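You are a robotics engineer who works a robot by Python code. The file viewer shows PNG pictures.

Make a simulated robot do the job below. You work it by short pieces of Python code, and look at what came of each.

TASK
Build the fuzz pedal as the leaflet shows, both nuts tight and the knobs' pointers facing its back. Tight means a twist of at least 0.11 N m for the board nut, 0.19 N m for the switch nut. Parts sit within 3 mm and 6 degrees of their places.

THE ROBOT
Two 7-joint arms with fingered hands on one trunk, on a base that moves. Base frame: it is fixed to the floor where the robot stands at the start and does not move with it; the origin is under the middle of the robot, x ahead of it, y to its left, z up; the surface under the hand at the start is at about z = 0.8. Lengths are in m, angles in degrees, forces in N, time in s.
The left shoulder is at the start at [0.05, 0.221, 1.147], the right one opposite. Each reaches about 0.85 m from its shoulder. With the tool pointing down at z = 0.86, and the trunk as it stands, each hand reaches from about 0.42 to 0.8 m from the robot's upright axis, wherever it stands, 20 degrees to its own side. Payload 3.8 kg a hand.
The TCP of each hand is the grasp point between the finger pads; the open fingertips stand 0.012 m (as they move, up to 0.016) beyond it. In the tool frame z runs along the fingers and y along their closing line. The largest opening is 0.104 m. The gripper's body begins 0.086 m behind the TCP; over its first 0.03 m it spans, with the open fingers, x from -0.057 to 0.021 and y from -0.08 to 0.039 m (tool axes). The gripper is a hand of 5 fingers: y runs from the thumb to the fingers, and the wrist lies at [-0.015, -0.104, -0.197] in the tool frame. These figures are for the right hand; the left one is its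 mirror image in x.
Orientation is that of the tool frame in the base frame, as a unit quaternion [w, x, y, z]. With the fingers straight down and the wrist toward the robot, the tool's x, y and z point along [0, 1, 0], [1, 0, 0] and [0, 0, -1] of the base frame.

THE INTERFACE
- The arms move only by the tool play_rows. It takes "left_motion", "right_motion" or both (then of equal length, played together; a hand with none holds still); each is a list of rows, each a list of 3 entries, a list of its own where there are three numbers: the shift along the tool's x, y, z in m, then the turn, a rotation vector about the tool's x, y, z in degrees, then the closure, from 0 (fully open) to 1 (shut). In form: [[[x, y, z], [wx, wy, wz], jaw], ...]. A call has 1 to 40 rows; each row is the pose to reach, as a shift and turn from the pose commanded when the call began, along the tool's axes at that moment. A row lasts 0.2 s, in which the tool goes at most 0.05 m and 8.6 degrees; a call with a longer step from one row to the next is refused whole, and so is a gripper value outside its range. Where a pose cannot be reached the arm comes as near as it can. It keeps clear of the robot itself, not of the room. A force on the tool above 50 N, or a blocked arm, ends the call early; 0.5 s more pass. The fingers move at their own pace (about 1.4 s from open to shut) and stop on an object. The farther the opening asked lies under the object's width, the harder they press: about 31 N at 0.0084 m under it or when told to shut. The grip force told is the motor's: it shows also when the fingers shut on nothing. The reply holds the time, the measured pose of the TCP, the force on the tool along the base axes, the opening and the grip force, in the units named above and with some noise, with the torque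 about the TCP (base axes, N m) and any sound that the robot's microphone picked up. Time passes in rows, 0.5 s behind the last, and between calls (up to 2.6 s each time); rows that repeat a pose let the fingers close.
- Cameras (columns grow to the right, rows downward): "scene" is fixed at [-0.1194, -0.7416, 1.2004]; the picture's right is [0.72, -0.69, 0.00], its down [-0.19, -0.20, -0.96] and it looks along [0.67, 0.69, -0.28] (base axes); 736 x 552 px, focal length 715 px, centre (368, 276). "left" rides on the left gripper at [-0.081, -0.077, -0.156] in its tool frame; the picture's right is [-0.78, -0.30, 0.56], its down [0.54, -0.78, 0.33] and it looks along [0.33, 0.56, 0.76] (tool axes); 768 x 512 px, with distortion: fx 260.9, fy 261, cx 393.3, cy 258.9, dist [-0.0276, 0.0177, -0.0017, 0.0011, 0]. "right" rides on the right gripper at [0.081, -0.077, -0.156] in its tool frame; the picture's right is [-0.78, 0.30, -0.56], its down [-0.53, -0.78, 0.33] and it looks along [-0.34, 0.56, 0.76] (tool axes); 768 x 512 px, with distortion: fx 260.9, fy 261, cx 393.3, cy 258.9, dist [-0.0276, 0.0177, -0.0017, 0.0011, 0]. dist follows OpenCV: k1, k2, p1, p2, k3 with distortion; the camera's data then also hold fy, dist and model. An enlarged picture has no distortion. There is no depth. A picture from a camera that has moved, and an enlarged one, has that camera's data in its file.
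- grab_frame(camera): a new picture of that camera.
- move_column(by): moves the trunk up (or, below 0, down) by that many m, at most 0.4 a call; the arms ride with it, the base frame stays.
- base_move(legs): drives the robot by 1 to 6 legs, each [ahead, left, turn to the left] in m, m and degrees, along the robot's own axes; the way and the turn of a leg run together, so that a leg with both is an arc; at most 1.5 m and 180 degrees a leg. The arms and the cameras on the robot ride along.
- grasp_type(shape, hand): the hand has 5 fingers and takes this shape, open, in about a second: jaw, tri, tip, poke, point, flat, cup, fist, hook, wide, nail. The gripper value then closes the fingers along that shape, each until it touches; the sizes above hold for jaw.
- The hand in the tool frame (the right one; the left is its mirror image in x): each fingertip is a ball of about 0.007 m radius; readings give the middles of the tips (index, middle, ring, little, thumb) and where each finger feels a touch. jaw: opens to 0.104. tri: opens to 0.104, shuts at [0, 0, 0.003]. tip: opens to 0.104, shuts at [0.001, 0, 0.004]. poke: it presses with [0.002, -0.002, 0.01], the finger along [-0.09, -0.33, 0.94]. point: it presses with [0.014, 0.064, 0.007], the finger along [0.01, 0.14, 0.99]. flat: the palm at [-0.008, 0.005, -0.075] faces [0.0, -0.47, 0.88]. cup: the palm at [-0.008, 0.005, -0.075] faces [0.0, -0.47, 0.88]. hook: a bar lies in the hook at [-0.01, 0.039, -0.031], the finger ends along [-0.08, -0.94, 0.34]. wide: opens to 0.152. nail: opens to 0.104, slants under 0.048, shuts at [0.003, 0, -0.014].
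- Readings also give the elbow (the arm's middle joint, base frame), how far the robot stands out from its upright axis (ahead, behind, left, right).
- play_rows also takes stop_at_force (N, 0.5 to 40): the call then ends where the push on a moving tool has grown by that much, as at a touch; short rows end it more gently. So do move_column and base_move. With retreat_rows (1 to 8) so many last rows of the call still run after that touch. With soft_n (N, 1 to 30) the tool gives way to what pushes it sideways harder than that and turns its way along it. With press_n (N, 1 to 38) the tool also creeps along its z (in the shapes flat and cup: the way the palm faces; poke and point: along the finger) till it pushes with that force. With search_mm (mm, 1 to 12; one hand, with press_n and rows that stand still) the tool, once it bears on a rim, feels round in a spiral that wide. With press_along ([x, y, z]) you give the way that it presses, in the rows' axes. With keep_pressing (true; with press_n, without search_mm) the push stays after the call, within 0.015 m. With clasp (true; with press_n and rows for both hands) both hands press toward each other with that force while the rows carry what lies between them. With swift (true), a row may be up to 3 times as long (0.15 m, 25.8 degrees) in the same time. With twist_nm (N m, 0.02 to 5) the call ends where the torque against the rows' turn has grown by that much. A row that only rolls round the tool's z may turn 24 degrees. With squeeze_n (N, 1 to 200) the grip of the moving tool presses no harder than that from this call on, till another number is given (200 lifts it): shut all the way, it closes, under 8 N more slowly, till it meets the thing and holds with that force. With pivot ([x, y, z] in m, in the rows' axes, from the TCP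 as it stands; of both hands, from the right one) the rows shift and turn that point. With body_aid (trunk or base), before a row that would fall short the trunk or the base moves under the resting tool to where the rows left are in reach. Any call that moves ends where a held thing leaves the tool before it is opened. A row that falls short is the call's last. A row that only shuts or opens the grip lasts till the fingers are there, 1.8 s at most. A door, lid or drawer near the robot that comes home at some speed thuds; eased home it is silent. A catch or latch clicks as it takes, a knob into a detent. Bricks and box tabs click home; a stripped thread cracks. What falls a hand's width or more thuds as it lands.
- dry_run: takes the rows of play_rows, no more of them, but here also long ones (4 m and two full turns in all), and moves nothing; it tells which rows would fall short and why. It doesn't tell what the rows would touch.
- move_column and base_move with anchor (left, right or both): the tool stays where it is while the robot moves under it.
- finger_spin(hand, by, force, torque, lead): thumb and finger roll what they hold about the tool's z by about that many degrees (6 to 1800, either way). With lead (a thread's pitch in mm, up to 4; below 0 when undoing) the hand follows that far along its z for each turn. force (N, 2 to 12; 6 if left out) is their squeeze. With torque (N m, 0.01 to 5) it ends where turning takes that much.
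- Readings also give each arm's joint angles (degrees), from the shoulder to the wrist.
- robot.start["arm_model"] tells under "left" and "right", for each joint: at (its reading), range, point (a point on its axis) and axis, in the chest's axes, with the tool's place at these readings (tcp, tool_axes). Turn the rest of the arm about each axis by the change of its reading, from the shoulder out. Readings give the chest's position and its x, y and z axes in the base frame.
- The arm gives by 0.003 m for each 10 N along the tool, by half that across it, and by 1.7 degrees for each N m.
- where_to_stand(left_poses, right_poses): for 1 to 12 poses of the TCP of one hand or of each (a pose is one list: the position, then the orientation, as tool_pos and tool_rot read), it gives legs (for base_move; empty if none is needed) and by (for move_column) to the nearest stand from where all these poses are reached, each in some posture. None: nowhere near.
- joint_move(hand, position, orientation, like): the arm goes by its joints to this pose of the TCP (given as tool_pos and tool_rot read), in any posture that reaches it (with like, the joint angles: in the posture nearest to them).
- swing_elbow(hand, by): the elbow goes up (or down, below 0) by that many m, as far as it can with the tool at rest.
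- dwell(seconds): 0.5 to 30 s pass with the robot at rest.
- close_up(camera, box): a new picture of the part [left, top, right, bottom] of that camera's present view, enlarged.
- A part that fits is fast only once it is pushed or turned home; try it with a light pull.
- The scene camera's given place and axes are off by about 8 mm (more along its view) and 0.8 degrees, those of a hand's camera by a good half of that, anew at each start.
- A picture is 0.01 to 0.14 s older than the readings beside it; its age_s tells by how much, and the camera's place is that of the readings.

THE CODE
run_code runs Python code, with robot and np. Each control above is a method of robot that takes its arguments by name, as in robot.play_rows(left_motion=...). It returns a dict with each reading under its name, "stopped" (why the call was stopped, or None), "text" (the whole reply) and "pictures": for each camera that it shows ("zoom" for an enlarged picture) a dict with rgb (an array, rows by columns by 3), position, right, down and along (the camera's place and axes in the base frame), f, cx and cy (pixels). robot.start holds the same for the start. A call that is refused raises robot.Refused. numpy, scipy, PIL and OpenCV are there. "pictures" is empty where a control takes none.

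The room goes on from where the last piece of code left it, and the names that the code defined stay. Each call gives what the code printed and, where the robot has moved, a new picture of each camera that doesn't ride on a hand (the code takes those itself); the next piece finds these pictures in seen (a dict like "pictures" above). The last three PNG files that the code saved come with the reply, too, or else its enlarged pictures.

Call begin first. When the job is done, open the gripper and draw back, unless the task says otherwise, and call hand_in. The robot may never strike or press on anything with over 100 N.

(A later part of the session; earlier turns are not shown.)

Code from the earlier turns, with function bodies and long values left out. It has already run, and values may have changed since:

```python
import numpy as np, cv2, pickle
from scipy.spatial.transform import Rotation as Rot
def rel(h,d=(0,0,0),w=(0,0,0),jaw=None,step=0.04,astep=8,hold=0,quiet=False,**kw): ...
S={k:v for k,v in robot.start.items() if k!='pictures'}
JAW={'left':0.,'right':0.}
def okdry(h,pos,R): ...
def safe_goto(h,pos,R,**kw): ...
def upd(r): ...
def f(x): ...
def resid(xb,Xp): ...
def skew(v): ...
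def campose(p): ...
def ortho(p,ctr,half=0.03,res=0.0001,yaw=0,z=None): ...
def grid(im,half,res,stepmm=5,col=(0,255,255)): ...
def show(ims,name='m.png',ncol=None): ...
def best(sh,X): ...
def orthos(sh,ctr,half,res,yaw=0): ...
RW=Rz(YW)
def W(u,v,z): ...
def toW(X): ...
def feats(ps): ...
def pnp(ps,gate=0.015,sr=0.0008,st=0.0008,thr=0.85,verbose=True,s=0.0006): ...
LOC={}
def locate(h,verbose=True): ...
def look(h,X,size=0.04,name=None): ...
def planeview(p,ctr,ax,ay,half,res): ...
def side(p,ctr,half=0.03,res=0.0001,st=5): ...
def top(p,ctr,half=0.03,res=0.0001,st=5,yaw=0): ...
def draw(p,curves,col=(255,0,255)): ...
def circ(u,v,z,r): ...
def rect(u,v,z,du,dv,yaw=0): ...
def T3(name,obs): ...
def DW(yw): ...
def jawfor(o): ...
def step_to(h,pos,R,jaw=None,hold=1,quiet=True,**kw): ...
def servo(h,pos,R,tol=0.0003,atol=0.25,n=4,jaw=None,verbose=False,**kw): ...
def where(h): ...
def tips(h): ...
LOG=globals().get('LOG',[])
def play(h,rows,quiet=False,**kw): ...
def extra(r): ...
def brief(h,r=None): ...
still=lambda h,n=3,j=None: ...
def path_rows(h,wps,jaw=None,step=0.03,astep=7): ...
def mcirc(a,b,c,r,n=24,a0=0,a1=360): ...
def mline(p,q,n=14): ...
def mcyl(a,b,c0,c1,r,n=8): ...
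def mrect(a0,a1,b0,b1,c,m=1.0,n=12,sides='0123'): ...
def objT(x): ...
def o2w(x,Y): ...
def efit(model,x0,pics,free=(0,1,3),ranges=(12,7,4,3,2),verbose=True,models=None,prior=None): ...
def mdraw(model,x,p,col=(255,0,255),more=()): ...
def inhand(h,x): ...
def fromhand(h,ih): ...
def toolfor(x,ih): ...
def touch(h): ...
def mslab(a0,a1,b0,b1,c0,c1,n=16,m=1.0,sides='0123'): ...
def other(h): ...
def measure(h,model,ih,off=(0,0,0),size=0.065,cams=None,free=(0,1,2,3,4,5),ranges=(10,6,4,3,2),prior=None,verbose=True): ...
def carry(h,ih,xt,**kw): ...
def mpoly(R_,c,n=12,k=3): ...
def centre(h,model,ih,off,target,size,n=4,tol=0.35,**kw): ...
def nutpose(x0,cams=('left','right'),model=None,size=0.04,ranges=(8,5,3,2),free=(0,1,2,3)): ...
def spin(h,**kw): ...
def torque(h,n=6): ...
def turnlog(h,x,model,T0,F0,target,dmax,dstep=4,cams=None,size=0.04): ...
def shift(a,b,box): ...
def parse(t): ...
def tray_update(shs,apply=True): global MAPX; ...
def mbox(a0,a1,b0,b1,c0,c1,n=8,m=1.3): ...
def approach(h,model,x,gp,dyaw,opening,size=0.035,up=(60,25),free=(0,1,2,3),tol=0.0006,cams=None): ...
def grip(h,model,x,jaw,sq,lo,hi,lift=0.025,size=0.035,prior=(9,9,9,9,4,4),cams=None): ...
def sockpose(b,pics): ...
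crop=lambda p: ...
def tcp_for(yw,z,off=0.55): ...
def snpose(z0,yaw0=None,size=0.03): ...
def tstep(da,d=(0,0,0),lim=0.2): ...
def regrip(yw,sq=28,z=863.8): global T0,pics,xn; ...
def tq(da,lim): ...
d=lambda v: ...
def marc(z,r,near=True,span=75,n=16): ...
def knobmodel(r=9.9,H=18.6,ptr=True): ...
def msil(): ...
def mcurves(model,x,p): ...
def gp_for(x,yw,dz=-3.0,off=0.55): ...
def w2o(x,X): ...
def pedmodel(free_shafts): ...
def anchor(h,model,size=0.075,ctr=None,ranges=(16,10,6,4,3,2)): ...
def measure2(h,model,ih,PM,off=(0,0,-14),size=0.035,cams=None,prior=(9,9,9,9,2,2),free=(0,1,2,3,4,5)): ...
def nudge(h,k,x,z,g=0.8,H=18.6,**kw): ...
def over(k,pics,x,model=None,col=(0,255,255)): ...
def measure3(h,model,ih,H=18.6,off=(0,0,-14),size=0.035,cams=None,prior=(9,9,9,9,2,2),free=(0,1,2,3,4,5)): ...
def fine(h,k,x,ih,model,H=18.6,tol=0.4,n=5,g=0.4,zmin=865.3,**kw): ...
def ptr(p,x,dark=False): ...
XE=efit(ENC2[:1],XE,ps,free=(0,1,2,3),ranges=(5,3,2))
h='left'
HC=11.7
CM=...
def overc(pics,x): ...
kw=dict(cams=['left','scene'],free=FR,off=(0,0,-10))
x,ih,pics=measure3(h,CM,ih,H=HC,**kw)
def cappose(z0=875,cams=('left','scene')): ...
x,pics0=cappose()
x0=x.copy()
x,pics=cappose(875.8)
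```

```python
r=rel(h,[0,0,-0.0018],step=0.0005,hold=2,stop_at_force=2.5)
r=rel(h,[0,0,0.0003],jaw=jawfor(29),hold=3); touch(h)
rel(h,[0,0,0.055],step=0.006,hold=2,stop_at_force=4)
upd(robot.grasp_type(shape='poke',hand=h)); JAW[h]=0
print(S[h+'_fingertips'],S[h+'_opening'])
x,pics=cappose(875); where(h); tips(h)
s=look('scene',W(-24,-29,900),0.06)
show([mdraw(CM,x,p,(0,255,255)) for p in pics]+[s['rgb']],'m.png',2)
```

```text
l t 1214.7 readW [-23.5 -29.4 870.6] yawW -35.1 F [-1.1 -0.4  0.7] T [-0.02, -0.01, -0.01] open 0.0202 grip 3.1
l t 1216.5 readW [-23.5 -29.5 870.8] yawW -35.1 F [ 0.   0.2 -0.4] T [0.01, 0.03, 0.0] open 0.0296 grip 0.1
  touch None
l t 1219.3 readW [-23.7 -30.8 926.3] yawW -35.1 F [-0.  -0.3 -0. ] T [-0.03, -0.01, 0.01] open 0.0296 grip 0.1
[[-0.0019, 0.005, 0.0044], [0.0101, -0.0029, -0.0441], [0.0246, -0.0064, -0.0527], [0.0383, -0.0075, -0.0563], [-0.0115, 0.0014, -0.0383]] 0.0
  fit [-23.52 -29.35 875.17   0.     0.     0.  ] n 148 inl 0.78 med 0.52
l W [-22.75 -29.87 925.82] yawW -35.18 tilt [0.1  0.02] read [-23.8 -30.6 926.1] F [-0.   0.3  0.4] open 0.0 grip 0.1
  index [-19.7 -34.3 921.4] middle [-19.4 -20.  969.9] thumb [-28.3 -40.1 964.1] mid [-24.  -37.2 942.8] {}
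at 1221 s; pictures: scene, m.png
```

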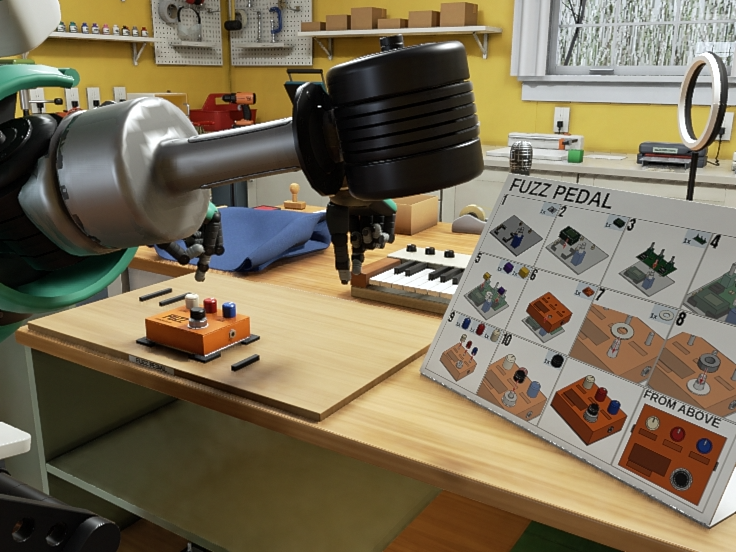

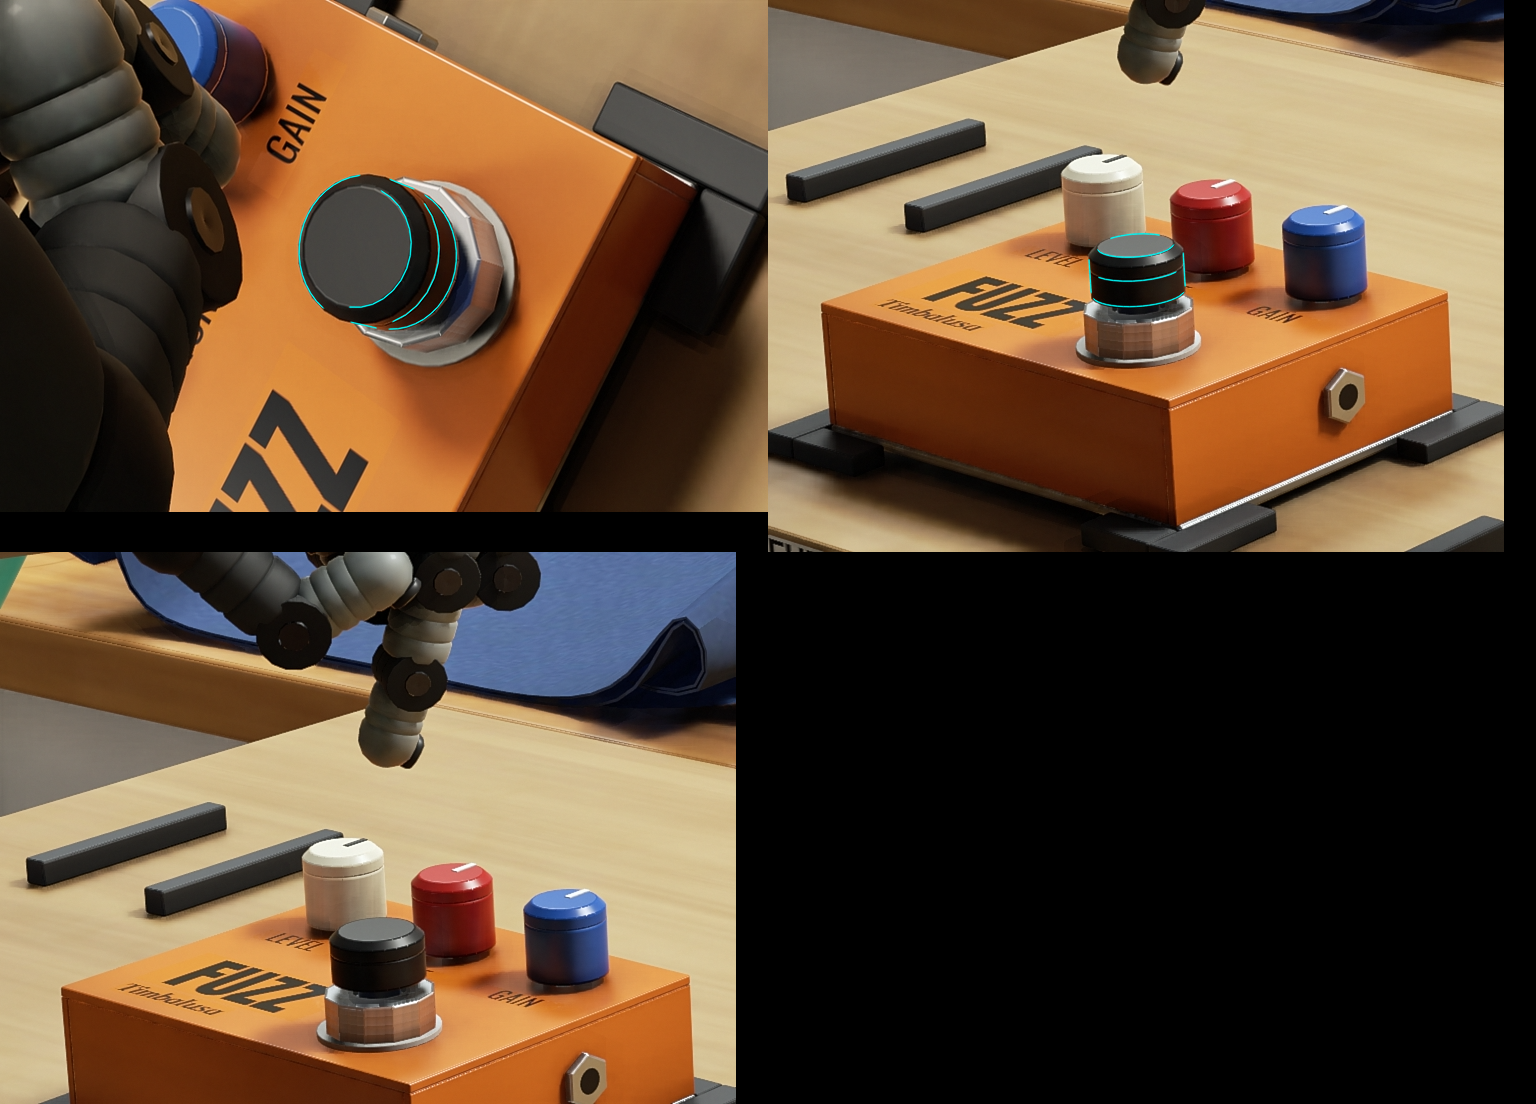

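```python
Rt=DW(-35); pt=np.array([-1.9,7.5,11.5])/1000
G=W(x[0],x[1],x[2])-Rt@pt
step_to(h,G+[0,0,0.008],Rt,step=0.008,hold=2); servo(h,G+[0,0,0.004],Rt,tol=0.0007,atol=1,n=2,stop_at_force=2.5)
r=rel(h,[0,0,-0.006],step=0.0006,hold=2,stop_at_force=2.5); locate(h,verbose=False); where(h); tips(h)
tp=S.get(h+'_touch')
if tp and tp[0]: print('contact W',toW(LOC[h]['p']+LOC[h]['R']@np.array(tp[0])))
show([look(h,W(-24,-29,875),0.035)['rgb'],look('scene',W(-24,-29,875),0.035)['rgb']],'m.png',2)
```

```text
l W [-28.47 -23.73 890.68] yawW -34.94 tilt [-0.08 -0.19] read [-29.5 -25.  890.7] F [-0.6  0.6 -0.1] open 0.0 grip 0.1
l t 1226.3 readW [-29.1 -23.6 886.4] yawW -34.9 F [-0.5 -0.   1.1] T [-0.03, 0.0, -0.03] open 0.0 grip 0.1
l W [-28.09 -24.19 885.78] yawW -34.95 tilt [-0.06 -0.21] read [-29.1 -23.6 886.4] F [-0.5 -0.   1.1] open 0.0 grip 0.1
  index [-29.4 -25.9 883.8] middle [-25.7 -15.3 932.1] thumb [-34.1 -28.8 926.7] mid [-31.7 -27.3 905.2] {'left_touch': [[-0.0048, 0.0023, 0.0111], None, None, None, None]}
contact W [-28.9659 -29.4779 874.7009]
at 1226 s; pictures: scene, m.png
```

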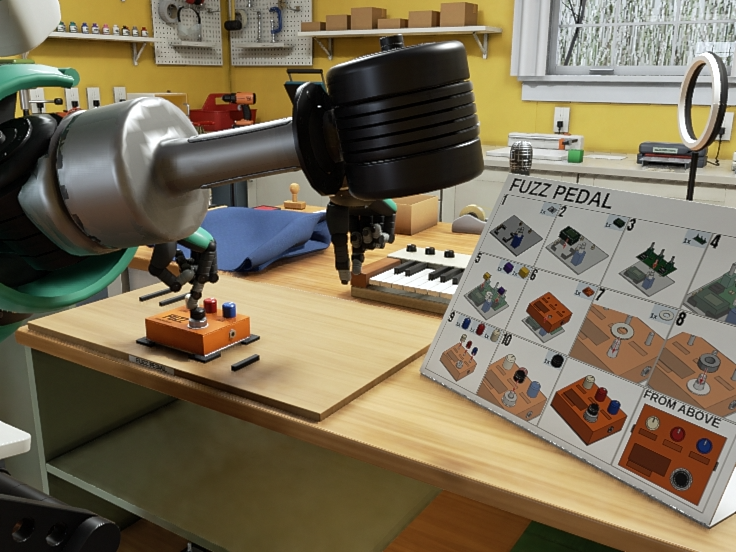

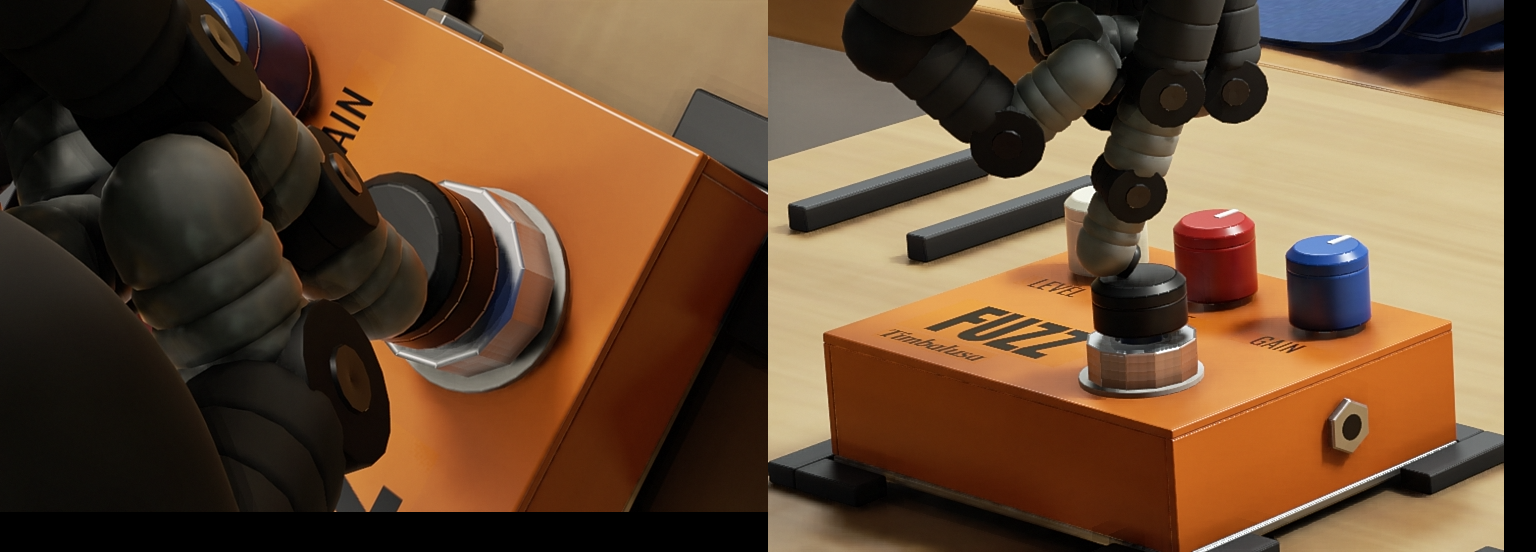

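```python
rel(h,[0,0,0.003],step=0.001,hold=1,quiet=True)
rel(h,RW@np.array([5.0,-1.3,0])/1000,step=0.002,hold=2,quiet=True)
r=rel(h,[0,0,-0.0035],step=0.0006,hold=2,stop_at_force=2.5); locate(h,verbose=False); tips(h)
tp=S.get(h+'_touch'); c=None
if tp and tp[0]: c=toW(LOC[h]['p']+LOC[h]['R']@np.array(tp[0])); print('contact W',c)
if c is not None and np.linalg.norm(c[:2]-x[:2])<3.5:
    for i in range(8):
        r=rel(h,[0,0,-0.001],step=0.0005,hold=2,stop_at_force=6)
        F=RW.T@np.array(S.get(h+'_mean force') or S[h+'_ft_force'])
        if 'heard' in r['text'] or r['stopped'] or F[2]>13 or np.linalg.norm(F[:2])>4: break
locate(h,verbose=False); tips(h)
show([look(h,W(-24,-29,875),0.035)['rgb'],look('scene',W(-24,-29,875),0.035)['rgb']],'m.png',2)
```

```text
l t 1230.3 readW [-24.7 -26.2 885. ] yawW -34.9 F [0.3 0.1 1.8] T [-0.01, -0.02, 0.0] open 0.0 grip 0.1
  index [-25.  -27.1 883.8] middle [-21.3 -16.5 932.1] thumb [-29.7 -30.1 926.7] mid [-27.3 -28.6 905.2] {'left_touch': [[-0.0049, 0.0024, 0.0109], None, None, None, None]}
contact W [-24.5346 -30.8526 874.8919]
l t 1231.5 readW [-25.  -26.  884.9] yawW -34.9 F [ 0.2 -0.3  3.6] T [-0.04, -0.04, 0.04] open 0.0 grip 0.1
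l t 1232.8 readW [-24.2 -26.2 884.8] yawW -34.9 F [ 1.  -0.8  5.4] T [-0.02, 0.0, 0.0] open 0.0 grip 0.2
l t 1234.0 readW [-25.2 -25.3 881.7] yawW -34.9 F [-0.1 -0.7  1.3] T [-0.01, -0.03, -0.02] open 0.0 grip 0.0
l t 1235.0 readW [-27.  -25.4 884.8] yawW -35.0 F [-2.9  1.1  6.2] T [-0.04, 0.01, 0.02] open 0.0 grip 0.0
   > stopped in row 2 (left hand): the force on the tool changed by as much as was asked; the commanded pose now lies on the row's line, as far along as the tool got
  index [-28.  -28.2 883.5] middle [-21.9 -17.8 931.9] thumb [-30.2 -31.4 926.5] mid [-29.1 -29.8 905. ] {'left_touch': [[-0.0047, 0.0015, 0.01], None, None, None, None]}
at 1236 s; pictures: scene, m.png
```

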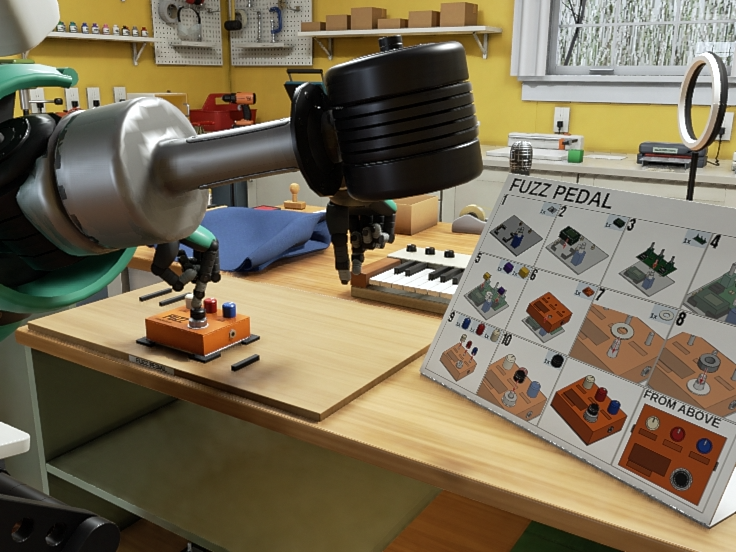

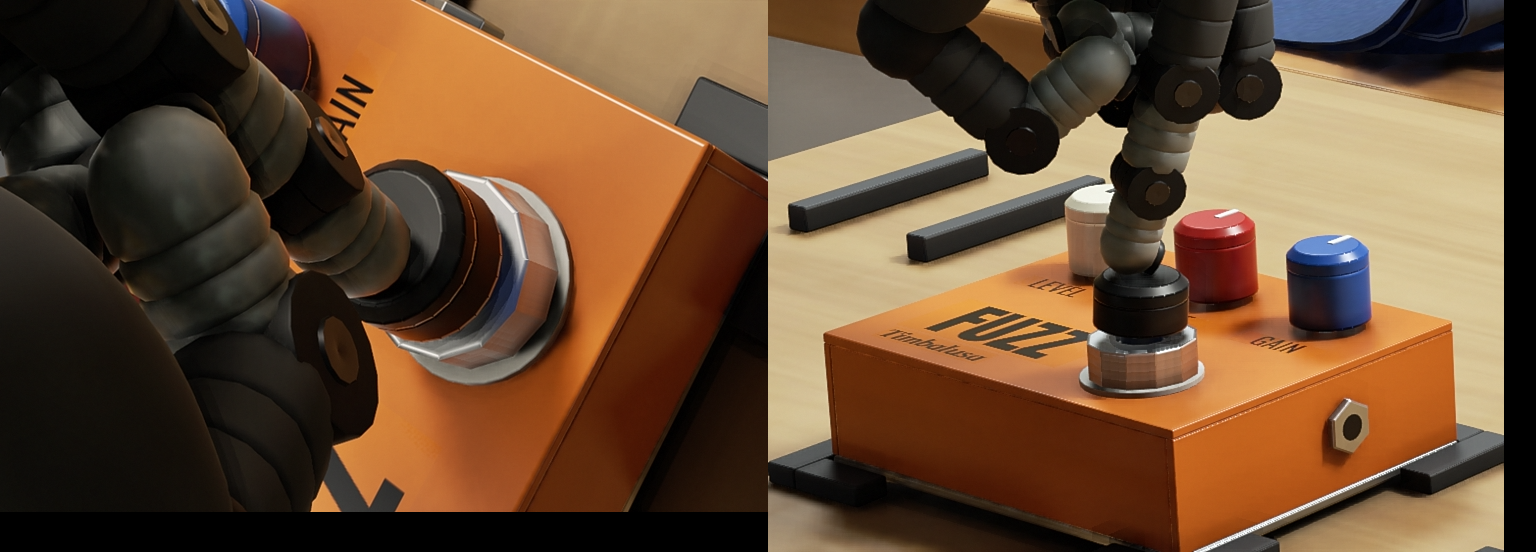

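```python
for l in LOG[-5:]:
    print([t[:110] for t in l[3].split('\n') if t.startswith(('t:','left_tool_pos','left_ft_force','left_fingertips','left_touch','left_mean'))])
x1,pics=cappose(875)
print(LOG[-1][3])
show([mdraw(CM,x,p,(0,255,255)) for p in pics],'m.png',2)
```

```text
['t: 1230.3', 'left_tool_pos: [0.3677, 0.1237, 0.885]', 'left_ft_force: [-0.2, -0.1, 2.1]', 'left_mean force: [0.27, 0.18, 1.78]', 'left_fingertips: [[-0.0021, -0.0001, 0.002], [0.0085, -0.0031, -0.0464], [0.0254, -0.0068, -0.0547], [0.0374, ', 'left_touch: [[-0.0049, 0.0024, 0.0109], -, -, -, -]']
['t: 1231.5', 'left_tool_pos: [0.3674, 0.1238, 0.8849]', 'left_ft_force: [0.5, 0.4, 4.1]', 'left_mean force: [0.25, -0.24, 3.59]', 'left_fingertips: [[-0.0021, -0.0001, 0.002], [0.0085, -0.0031, -0.0464], [0.0254, -0.0068, -0.0547], [0.0374, ', 'left_touch: [[-0.005, 0.0042, 0.0118], -, -, -, -]']
['t: 1232.8', 'left_tool_pos: [0.3682, 0.1238, 0.8848]', 'left_ft_force: [0.3, -0.7, 5.9]', 'left_mean force: [1.2, -0.57, 5.36]', 'left_fingertips: [[-0.0017, 0.0008, 0.0033], [0.0085, -0.0031, -0.0464], [0.0254, -0.0068, -0.0547], [0.0374, ', 'left_touch: [[-0.0049, 0.0029, 0.0109], -, -, -, -]']
['t: 1234.0', 'left_tool_pos: [0.367, 0.1245, 0.8817]', 'left_ft_force: [-0.3, 0.4, 0.2]', 'left_mean force: [0.03, -0.74, 1.3]', 'left_fingertips: [[-0.0042, -0.0082, -0.0011], [0.0085, -0.0031, -0.0464], [0.0254, -0.0068, -0.0547], [0.0374', 'left_touch: [[-0.0043, -0.0078, 0.0077], -, -, -, -]']
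['t: 1235.0', 'left_tool_pos: [0.3653, 0.1239, 0.8848]', 'left_ft_force: [-3.1, 0.4, 6.2]', 'left_fingertips: [[-0.0033, -0.0023, 0.0021], [0.0085, -0.0031, -0.0464], [0.0254, -0.0068, -0.0547], [0.0374,', 'left_touch: [[-0.0047, 0.0015, 0.01], -, -, -, -]']
  fit [-23.26 -29.67 874.82   0.     0.     0.  ] n 119 inl 0.70 med 0.67
t: 1235.0
left_tool_pos: [0.3653, 0.1239, 0.8848]
left_tool_rot: [0.002, 0.826, 0.564, -0.001]
left_ft_force: [-3.1, 0.4, 6.2]
left_ft_torque: [-0.04, 0.01, 0.02]
left_opening: 0.0
left_gripper_force: 0.0
left_shape: poke
left_fingertips: [[-0.0033, -0.0023, 0.0021], [0.0085, -0.0031, -0.0464], [0.0254, -0.0068, -0.0547], [0.0374, -0.0087, -0.0619], [-0.0074, -0.0022, -0.0409]]
left_touch: [[-0.0047, 0.0015, 0.01], -, -, -, -]
left_joint angles: [89.6, 40.7, -83.4, 131.7, 52.3, -74.7, 57.9]
left_elbow: [0.1813, 0.4751, 1.053]
right_tool_pos: [0.4972, -0.0606, 0.9446]
right_tool_rot: [0.0, 0.512, 0.859, -0.002]
right_ft_force: [0.6, 0.1, 0.0]
right_ft_torque: [-0.01, 0.03, 0.01]
right_opening: 0.0305
right_gripper_force: 0.1
right_shape: tip
right_fingertips: [[0.0007, 0.0229, 0.004], [-0.0075, -0.0037, -0.0472], [-0.0246, -0.0073, -0.0555], [-0.0366, -0.0084, -0.0619], [0.0003, -0.024, 0.0031]]
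right_joint angles: [140.8, 72.9, -125.8, 126.3, -103.4, 56.2, -136.9]
right_elbow: [0.2515, -0.4154, 1.1503]
left joints allow a turn about the tool's z of: [220.0, -110.0]
trunk travel left (down, up): [-0.182, 0.275]
robot x, y, heading: [-0.0213, 0.0244, 13.8]
stands out: [0.529, 0.366, 0.456, 0.551]
chest position: [-0.0083, 0.0448, 1.1076]
chest axes: [[0.9548, 0.2302, -0.1881], [-0.237, 0.9714, -0.0141], [0.1795, 0.0581, 0.982]]
stopped in row 2 (left hand): the force on the tool changed by as much as was asked; the commanded pose now lies on the row's line, as far along as the tool got
at 1236 s; pictures: m.png
```

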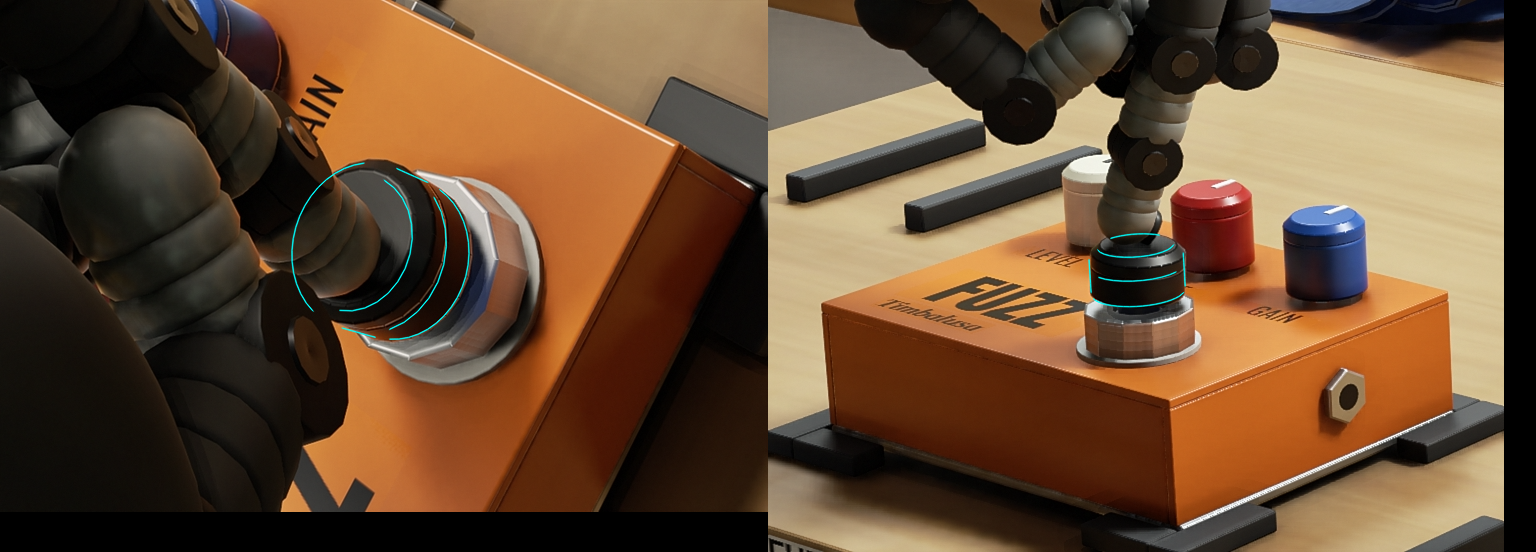

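```python
rel(h,[0,0,0.02],step=0.003,hold=2)
f=np.array([0.09,-0.33,0.94]); f/=np.linalg.norm(f); ax=np.cross(f,[0,0,1.]); Q=Rot.from_rotvec(ax/np.linalg.norm(ax)*np.arccos(f[2])).as_matrix()
Rp=DW(-35)@Q; print((Rp@f).round(3), S[h+'_fingertips'][0])
ball=np.array([-2.0,0.0,2.2])/1000
G=W(x[0],x[1],x[2]+7.2)-Rp@ball
print(okdry(h,G,Rp))
r=safe_goto(h,G+[0,0,0.02],Rp,astep=4,hold=3)
if r:
    locate(h,verbose=False); step_to(h,G+[0,0,0.005],Rp,step=0.004,hold=3,stop_at_force=2.5); locate(h,verbose=False); where(h); tips(h); print(S[h+'_fingertips'][0])
show([look(h,W(-24,-29,875),0.035)['rgb'],look('scene',W(-24,-29,880),0.035)['rgb']],'m.png',2)
```

```text
l t 1237.6 readW [-24.4 -25.3 903.9] yawW -34.9 F [-0.2 -0.3 -0.2] T [-0.03, 0.03, -0.03] open 0.0 grip 0.1
[ 0. -0. -1.] [-0.0023, 0.0002, 0.0025]
(True, 'every row is in reach')
l t 1239.8 readW [-20.5 -27.3 902.7] yawW -34.1 F [0.2 0.  0.1] T [0.0, 0.02, 0.03] open 0.0 grip 0.1
   > left hand out of reach, approached as far as the arm can: row 2 (row 2: joint 4 at its end (1 is at the shoulder); short by 0.004 m and 0.0 degrees)
l W [-20.34 -27.96 899.49] yawW -34.09 tilt [ 12.05 -14.91] read [-21.2 -27.7 900.2] F [ 0.5 -0.3  0.2] open 0.0 grip 0.0
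  index [-21.  -30.6 897.4] middle [-27.6  -7.4 941.4] thumb [-35.  -22.1 938. ] mid [-28.  -26.3 917.7] {}
[-0.0023, 0.0002, 0.0025]
at 1240 s; pictures: scene, m.png
```

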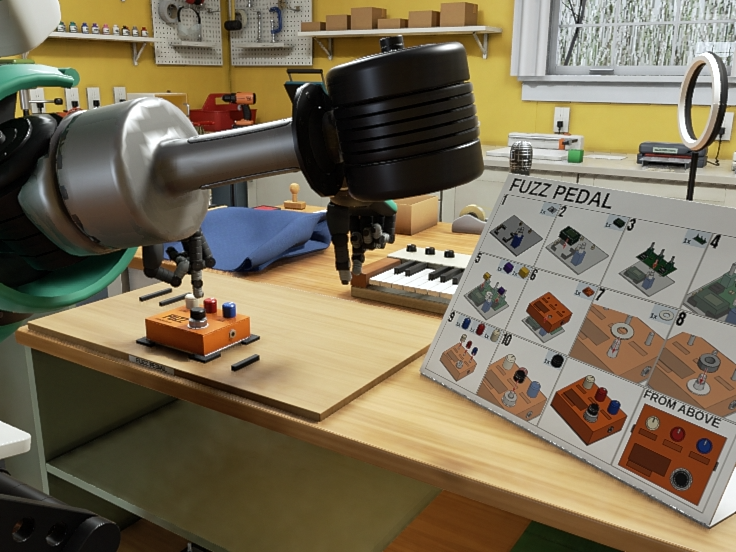

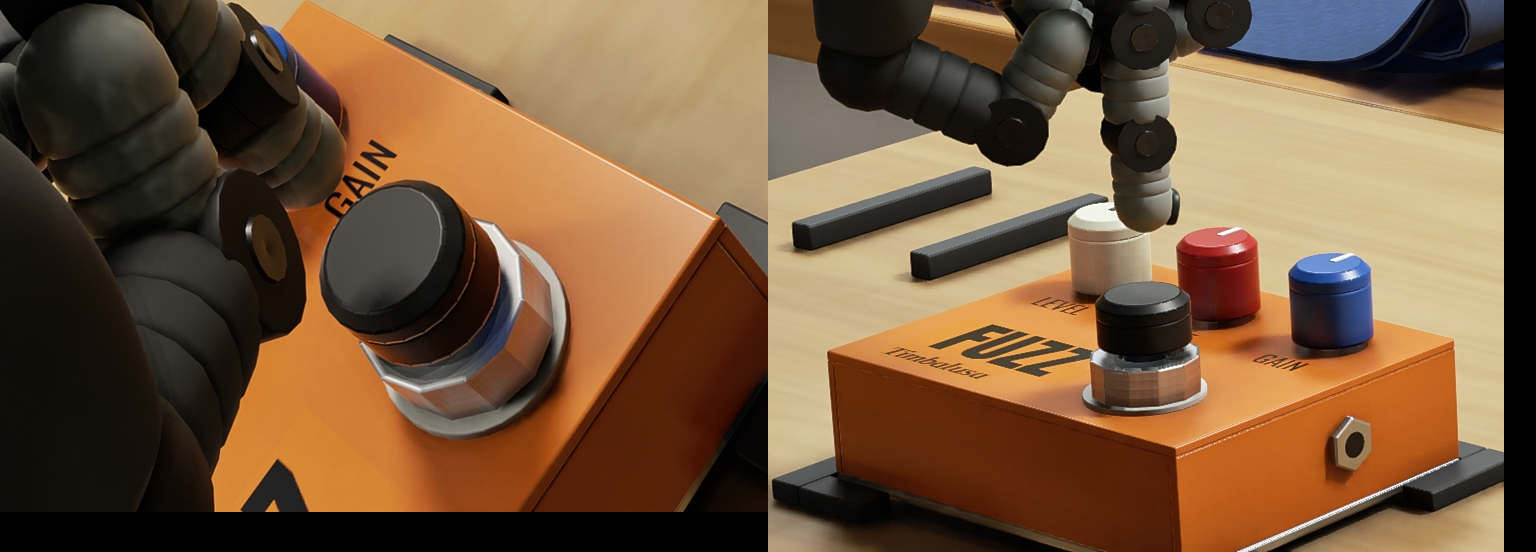

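```python
Rp=DW(-80)@Q; G=W(x[0],x[1],x[2]+7.2)-Rp@ball
print(okdry(h,G+[0,0,0.025],Rp),okdry(h,G+[0,0,-0.008],Rp))
r=safe_goto(h,G+[0,0,0.025],Rp,astep=5,hold=3)
if r and not r['stopped']:
    print(S['left_joint angles'])
    locate(h); step_to(h,G+[0,0,0.005],Rp,step=0.004,hold=3,stop_at_force=2.5); locate(h,verbose=False); where(h); tips(h); print(S[h+'_fingertips'][0])
show([look(h,W(-24,-29,875),0.035)['rgb'],look('scene',W(-24,-29,880),0.035)['rgb']],'m.png',2)
```

```text
(True, 'every row is in reach') (True, 'every row is in reach')
l t 1242.9 readW [-22.  -27.5 907.7] yawW -79.3 F [-0.2  0.1  0.1] T [0.0, 0.05, -0.01] open 0.0 grip 0.0
[89.3, 54.6, -84.9, 121.4, 106.3, -37.6, -24.1]
  pnp 253 near 1 of 493 rot [ 0.06 -0.01 -0.03] shift [-0.29 -0.37  0.29] sd [0.22 0.26 0.24]
  tool W [-20.83 -28.87 908.03] yawW -79.33 tilt [ -1.47 -19.63]  reading W [-22.  -27.5 907.7]
l W [-21.62 -27.92 889.19] yawW -79.03 tilt [ -2.05 -19.55] read [-22.  -28.  889.8] F [-0.1 -0.3 -0.3] open 0.0 grip 0.0
  index [-23.9 -29.3 887.1] middle [-12.2  -7.9 930.9] thumb [-27.8 -13.1 927.6] mid [-25.9 -21.2 907.3] {}
[-0.0023, 0.0002, 0.0025]
at 1245 s; pictures: scene, m.png
```

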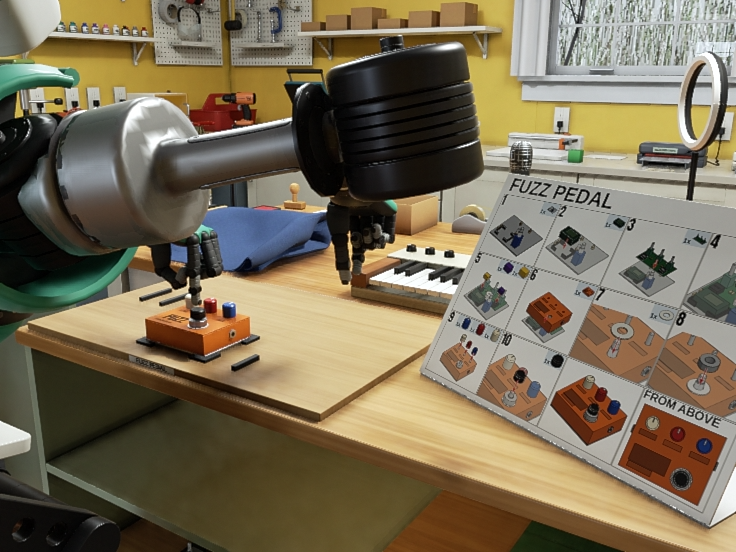

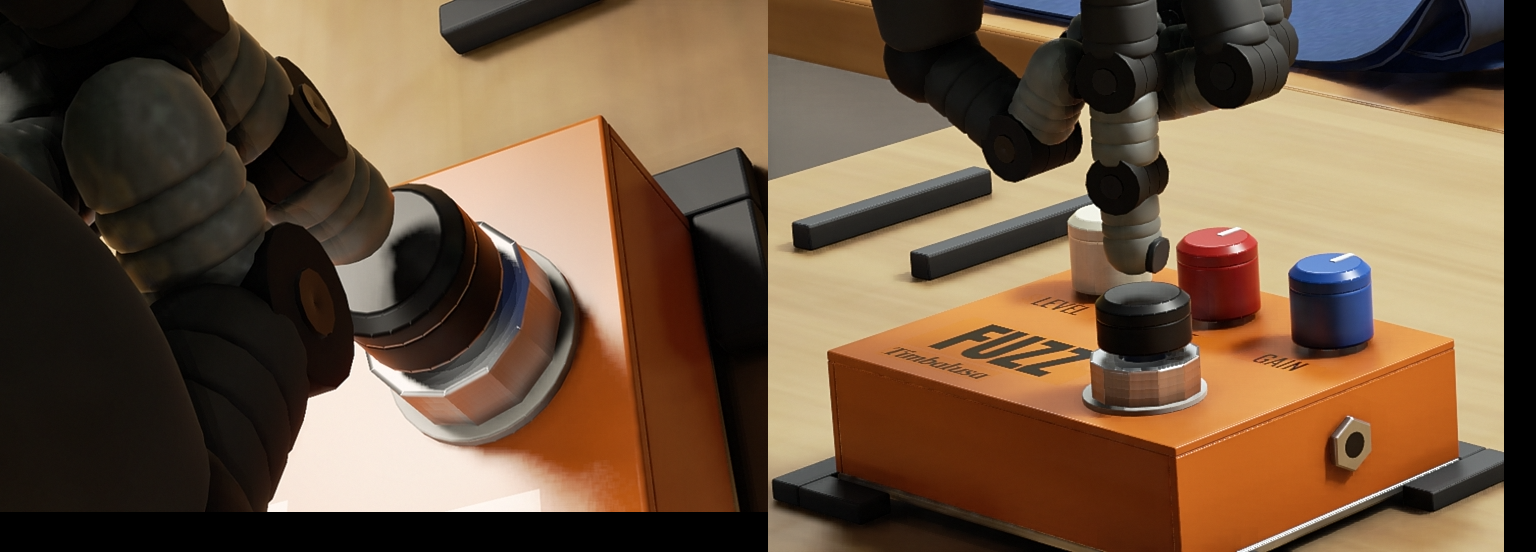

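```python
rel(h,RW@np.array([1.0,-0.9,-2])/1000,step=0.001,hold=2,quiet=True,stop_at_force=2.5)
r=rel(h,[0,0,-0.004],step=0.0006,hold=2,stop_at_force=2.5); locate(h,verbose=False); tips(h)
tp=S.get(h+'_touch'); c=None
if tp and tp[0]: c=toW(LOC[h]['p']+LOC[h]['R']@np.array(tp[0])); print('contact W',c)
if c is not None and np.linalg.norm(c[:2]-x[:2])<3.5:
    for i in range(8):
        r=rel(h,[0,0,-0.001],step=0.0005,hold=2,stop_at_force=8)
        F=RW.T@np.array(S.get(h+'_mean force') or S[h+'_ft_force']); print('    tip',S[h+'_fingertips'][0])
        if 'heard' in r['text'] or r['stopped'] or F[2]>13 or np.linalg.norm(F[:2])>4 or abs(S[h+'_fingertips'][0][1])>0.004: break
locate(h,verbose=False); tips(h)
show([look(h,W(-24,-29,875),0.035)['rgb'],look('scene',W(-24,-29,875),0.035)['rgb']],'m.png',2)
```

```text
l t 1247.9 readW [-20.7 -29.4 883.2] yawW -78.9 F [-0.1 -0.1  0.8] T [-0.03, 0.01, 0.01] open 0.0 grip 0.2
  index [-22.6 -30.2 881.1] middle [-10.8  -8.7 925. ] thumb [-26.5 -13.9 921.6] mid [-24.5 -22.1 901.4] {'left_touch': [[-0.0024, -0.0019, 0.0093], None, None, None, None]}
contact W [-23.3106 -30.608  874.0757]
l t 1248.9 readW [-20.9 -29.5 883.1] yawW -78.9 F [-0.4  0.1  0.9] T [-0.01, -0.01, 0.03] open 0.0 grip 0.1
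    tip [-0.0021, 0.0005, 0.0032]
l t 1250.0 readW [-21.  -29.4 882.8] yawW -78.9 F [-0.4 -0.   2.7] T [-0.02, -0.01, -0.02] open 0.0 grip 0.0
    tip [-0.0019, 0.0004, 0.0032]
l t 1251.0 readW [-20.9 -29.6 882.8] yawW -79.0 F [ 0.4 -0.   5.4] T [-0.05, 0.01, -0.01] open 0.0 grip 0.0
    tip [-0.0019, 0.0004, 0.0032]
l t 1252.0 readW [-20.9 -29.8 882.7] yawW -78.9 F [ 0.1 -0.1  7.4] T [-0.06, -0.03, 0.0] open 0.0 grip 0.1
    tip [-0.0019, 0.0004, 0.0032]
l t 1253.0 readW [-21.4 -29.8 883.7] yawW -79.1 F [ 0.1 -0.7  8.7] T [-0.04, 0.0, 0.01] open 0.0 grip 0.2
    tip [-0.0019, 0.0004, 0.0032]
l t 1254.3 readW [-21.4 -29.7 883.6] yawW -79.0 F [ 0.  -1.  10.5] T [-0.09, 0.01, 0.01] open 0.0 grip 0.2
    tip [-0.0016, 0.0022, 0.0026]
l t 1255.8 readW [-22.3 -30.1 882.8] yawW -79.2 F [-0.1 -4.  13.6] T [-0.09, 0.07, 0.02] open 0.0 grip 0.1
   > heard: snap
    tip [-0.0029, -0.0004, 0.0017]
  index [-23.3 -31.  882.3] middle [-11.1  -9.9 925.3] thumb [-26.8 -15.1 921.9] mid [-25.  -23.1 902.1] {'left_touch': [[-0.0018, 0.0013, 0.01], None, None, None, None]}
at 1256 s; pictures: scene, m.png
```

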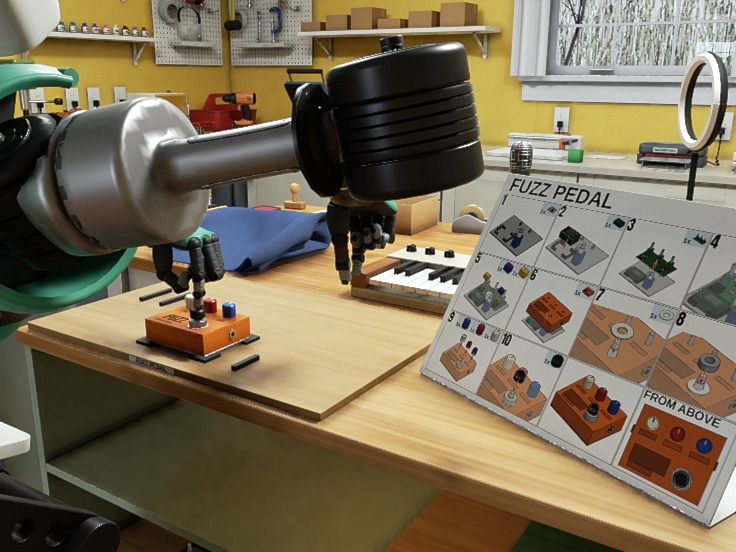

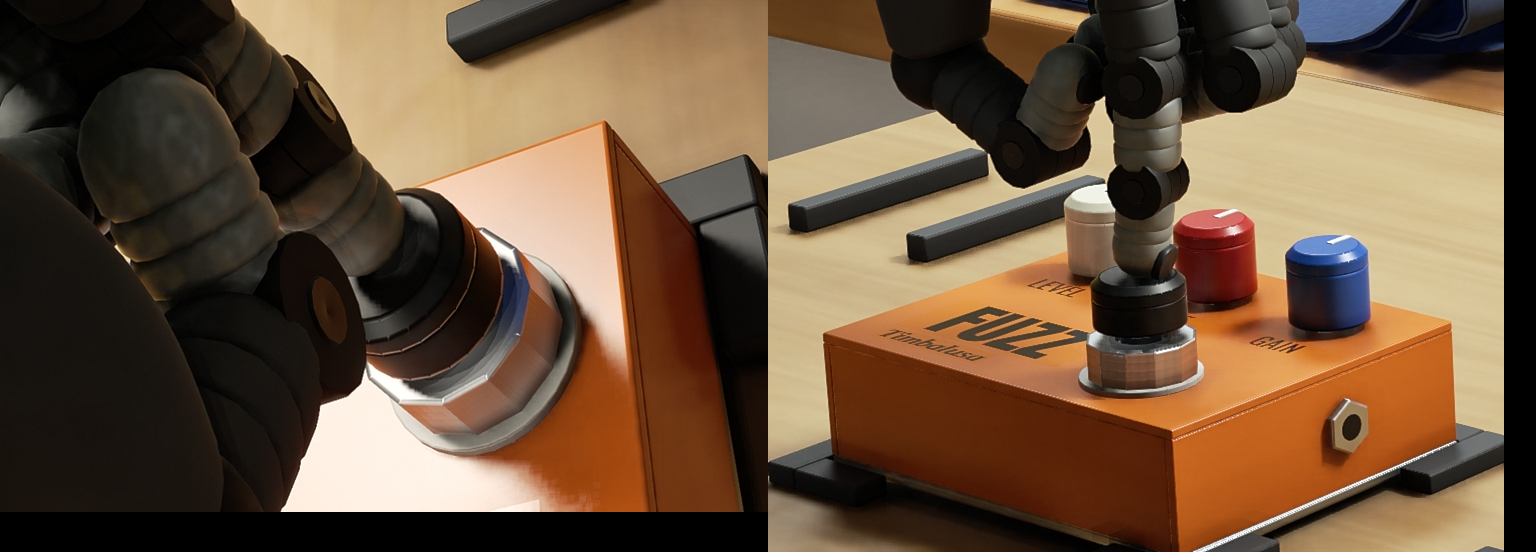

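```python
rel(h,[0,0,0.012],step=0.002,hold=0); rel(h,[0,0,0.06],step=0.015,hold=1)
r=safe_goto(h,W(0,90,960),DW(-45),hold=1)
upd(robot.grasp_type(shape='jaw',hand=h)); JAW[h]=0
for i,l in enumerate(LOG):
    ls=l[3].split('\n'); hs=[t for t in ls if 'heard' in t]
    if hs:
        pos=[t for t in ls if t.startswith(l[0]+'_tool_pos')][0]; print(i,l[0],ls[0],hs,toW(eval(pos.split(':')[1])).round(0))
print(len(LOG),LOG[0][3].split('\n')[0])
locate('left'); locate('right',verbose=False)
ps=[look('left',o2w(XE,(0,0,5)),0.085),look('scene',o2w(XE,(0,0,0)),0.07),look('right',o2w(XE,(10,0,0)),0.09)]
show([p['rgb'] for p in ps]+[top(ps[0],o2w(XE,(0,0,21)),0.07,0.00027,st=0)],'m.png',2)
```

```text
l t 1257.7 readW [-22.  -29.1 888.6] yawW -79.0 F [-0.2  0.  -0.2] T [-0.01, -0.01, -0.01] open 0.0 grip 0.0
l t 1259.1 readW [-21.4 -28.7 949.9] yawW -79.0 F [0.2 0.3 0.6] T [-0.01, 0.01, -0.01] open 0.0 grip 0.0
l t 1260.8 readW [  0.5  90.7 960.4] yawW -44.7 F [ 0.4 -0.3  0.1] T [-0.02, 0.01, 0.03] open 0.0 grip 0.0
149 left t: 670.5 ['heard: snap'] [  7.  34. 844.]
168 left t: 697.8 ['heard: snap'] [  5. -39. 844.]
307 right t: 1071.4 ['heard: snap'] [ 26.  36. 865.]
334 right t: 1118.2 ['heard: snap'] [ 27.  -3. 867.]
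358 left t: 1162.1 ['heard: snap'] [ 28. -41. 865.]
412 left t: 1255.8 ['heard: snap'] [-22. -30. 883.]
416 t: 208.8
  pnp 361 near 4 of 585 rot [0.06 0.09 0.06] shift [0.2  0.02 0.38] sd [0.17 0.24 0.18]
  tool W [  0.3   89.34 958.41] yawW -44.84 tilt [ 0.07 -0.09]  reading W [  0.7  90.2 960.2]
at 1262 s; pictures: scene, m.png
```

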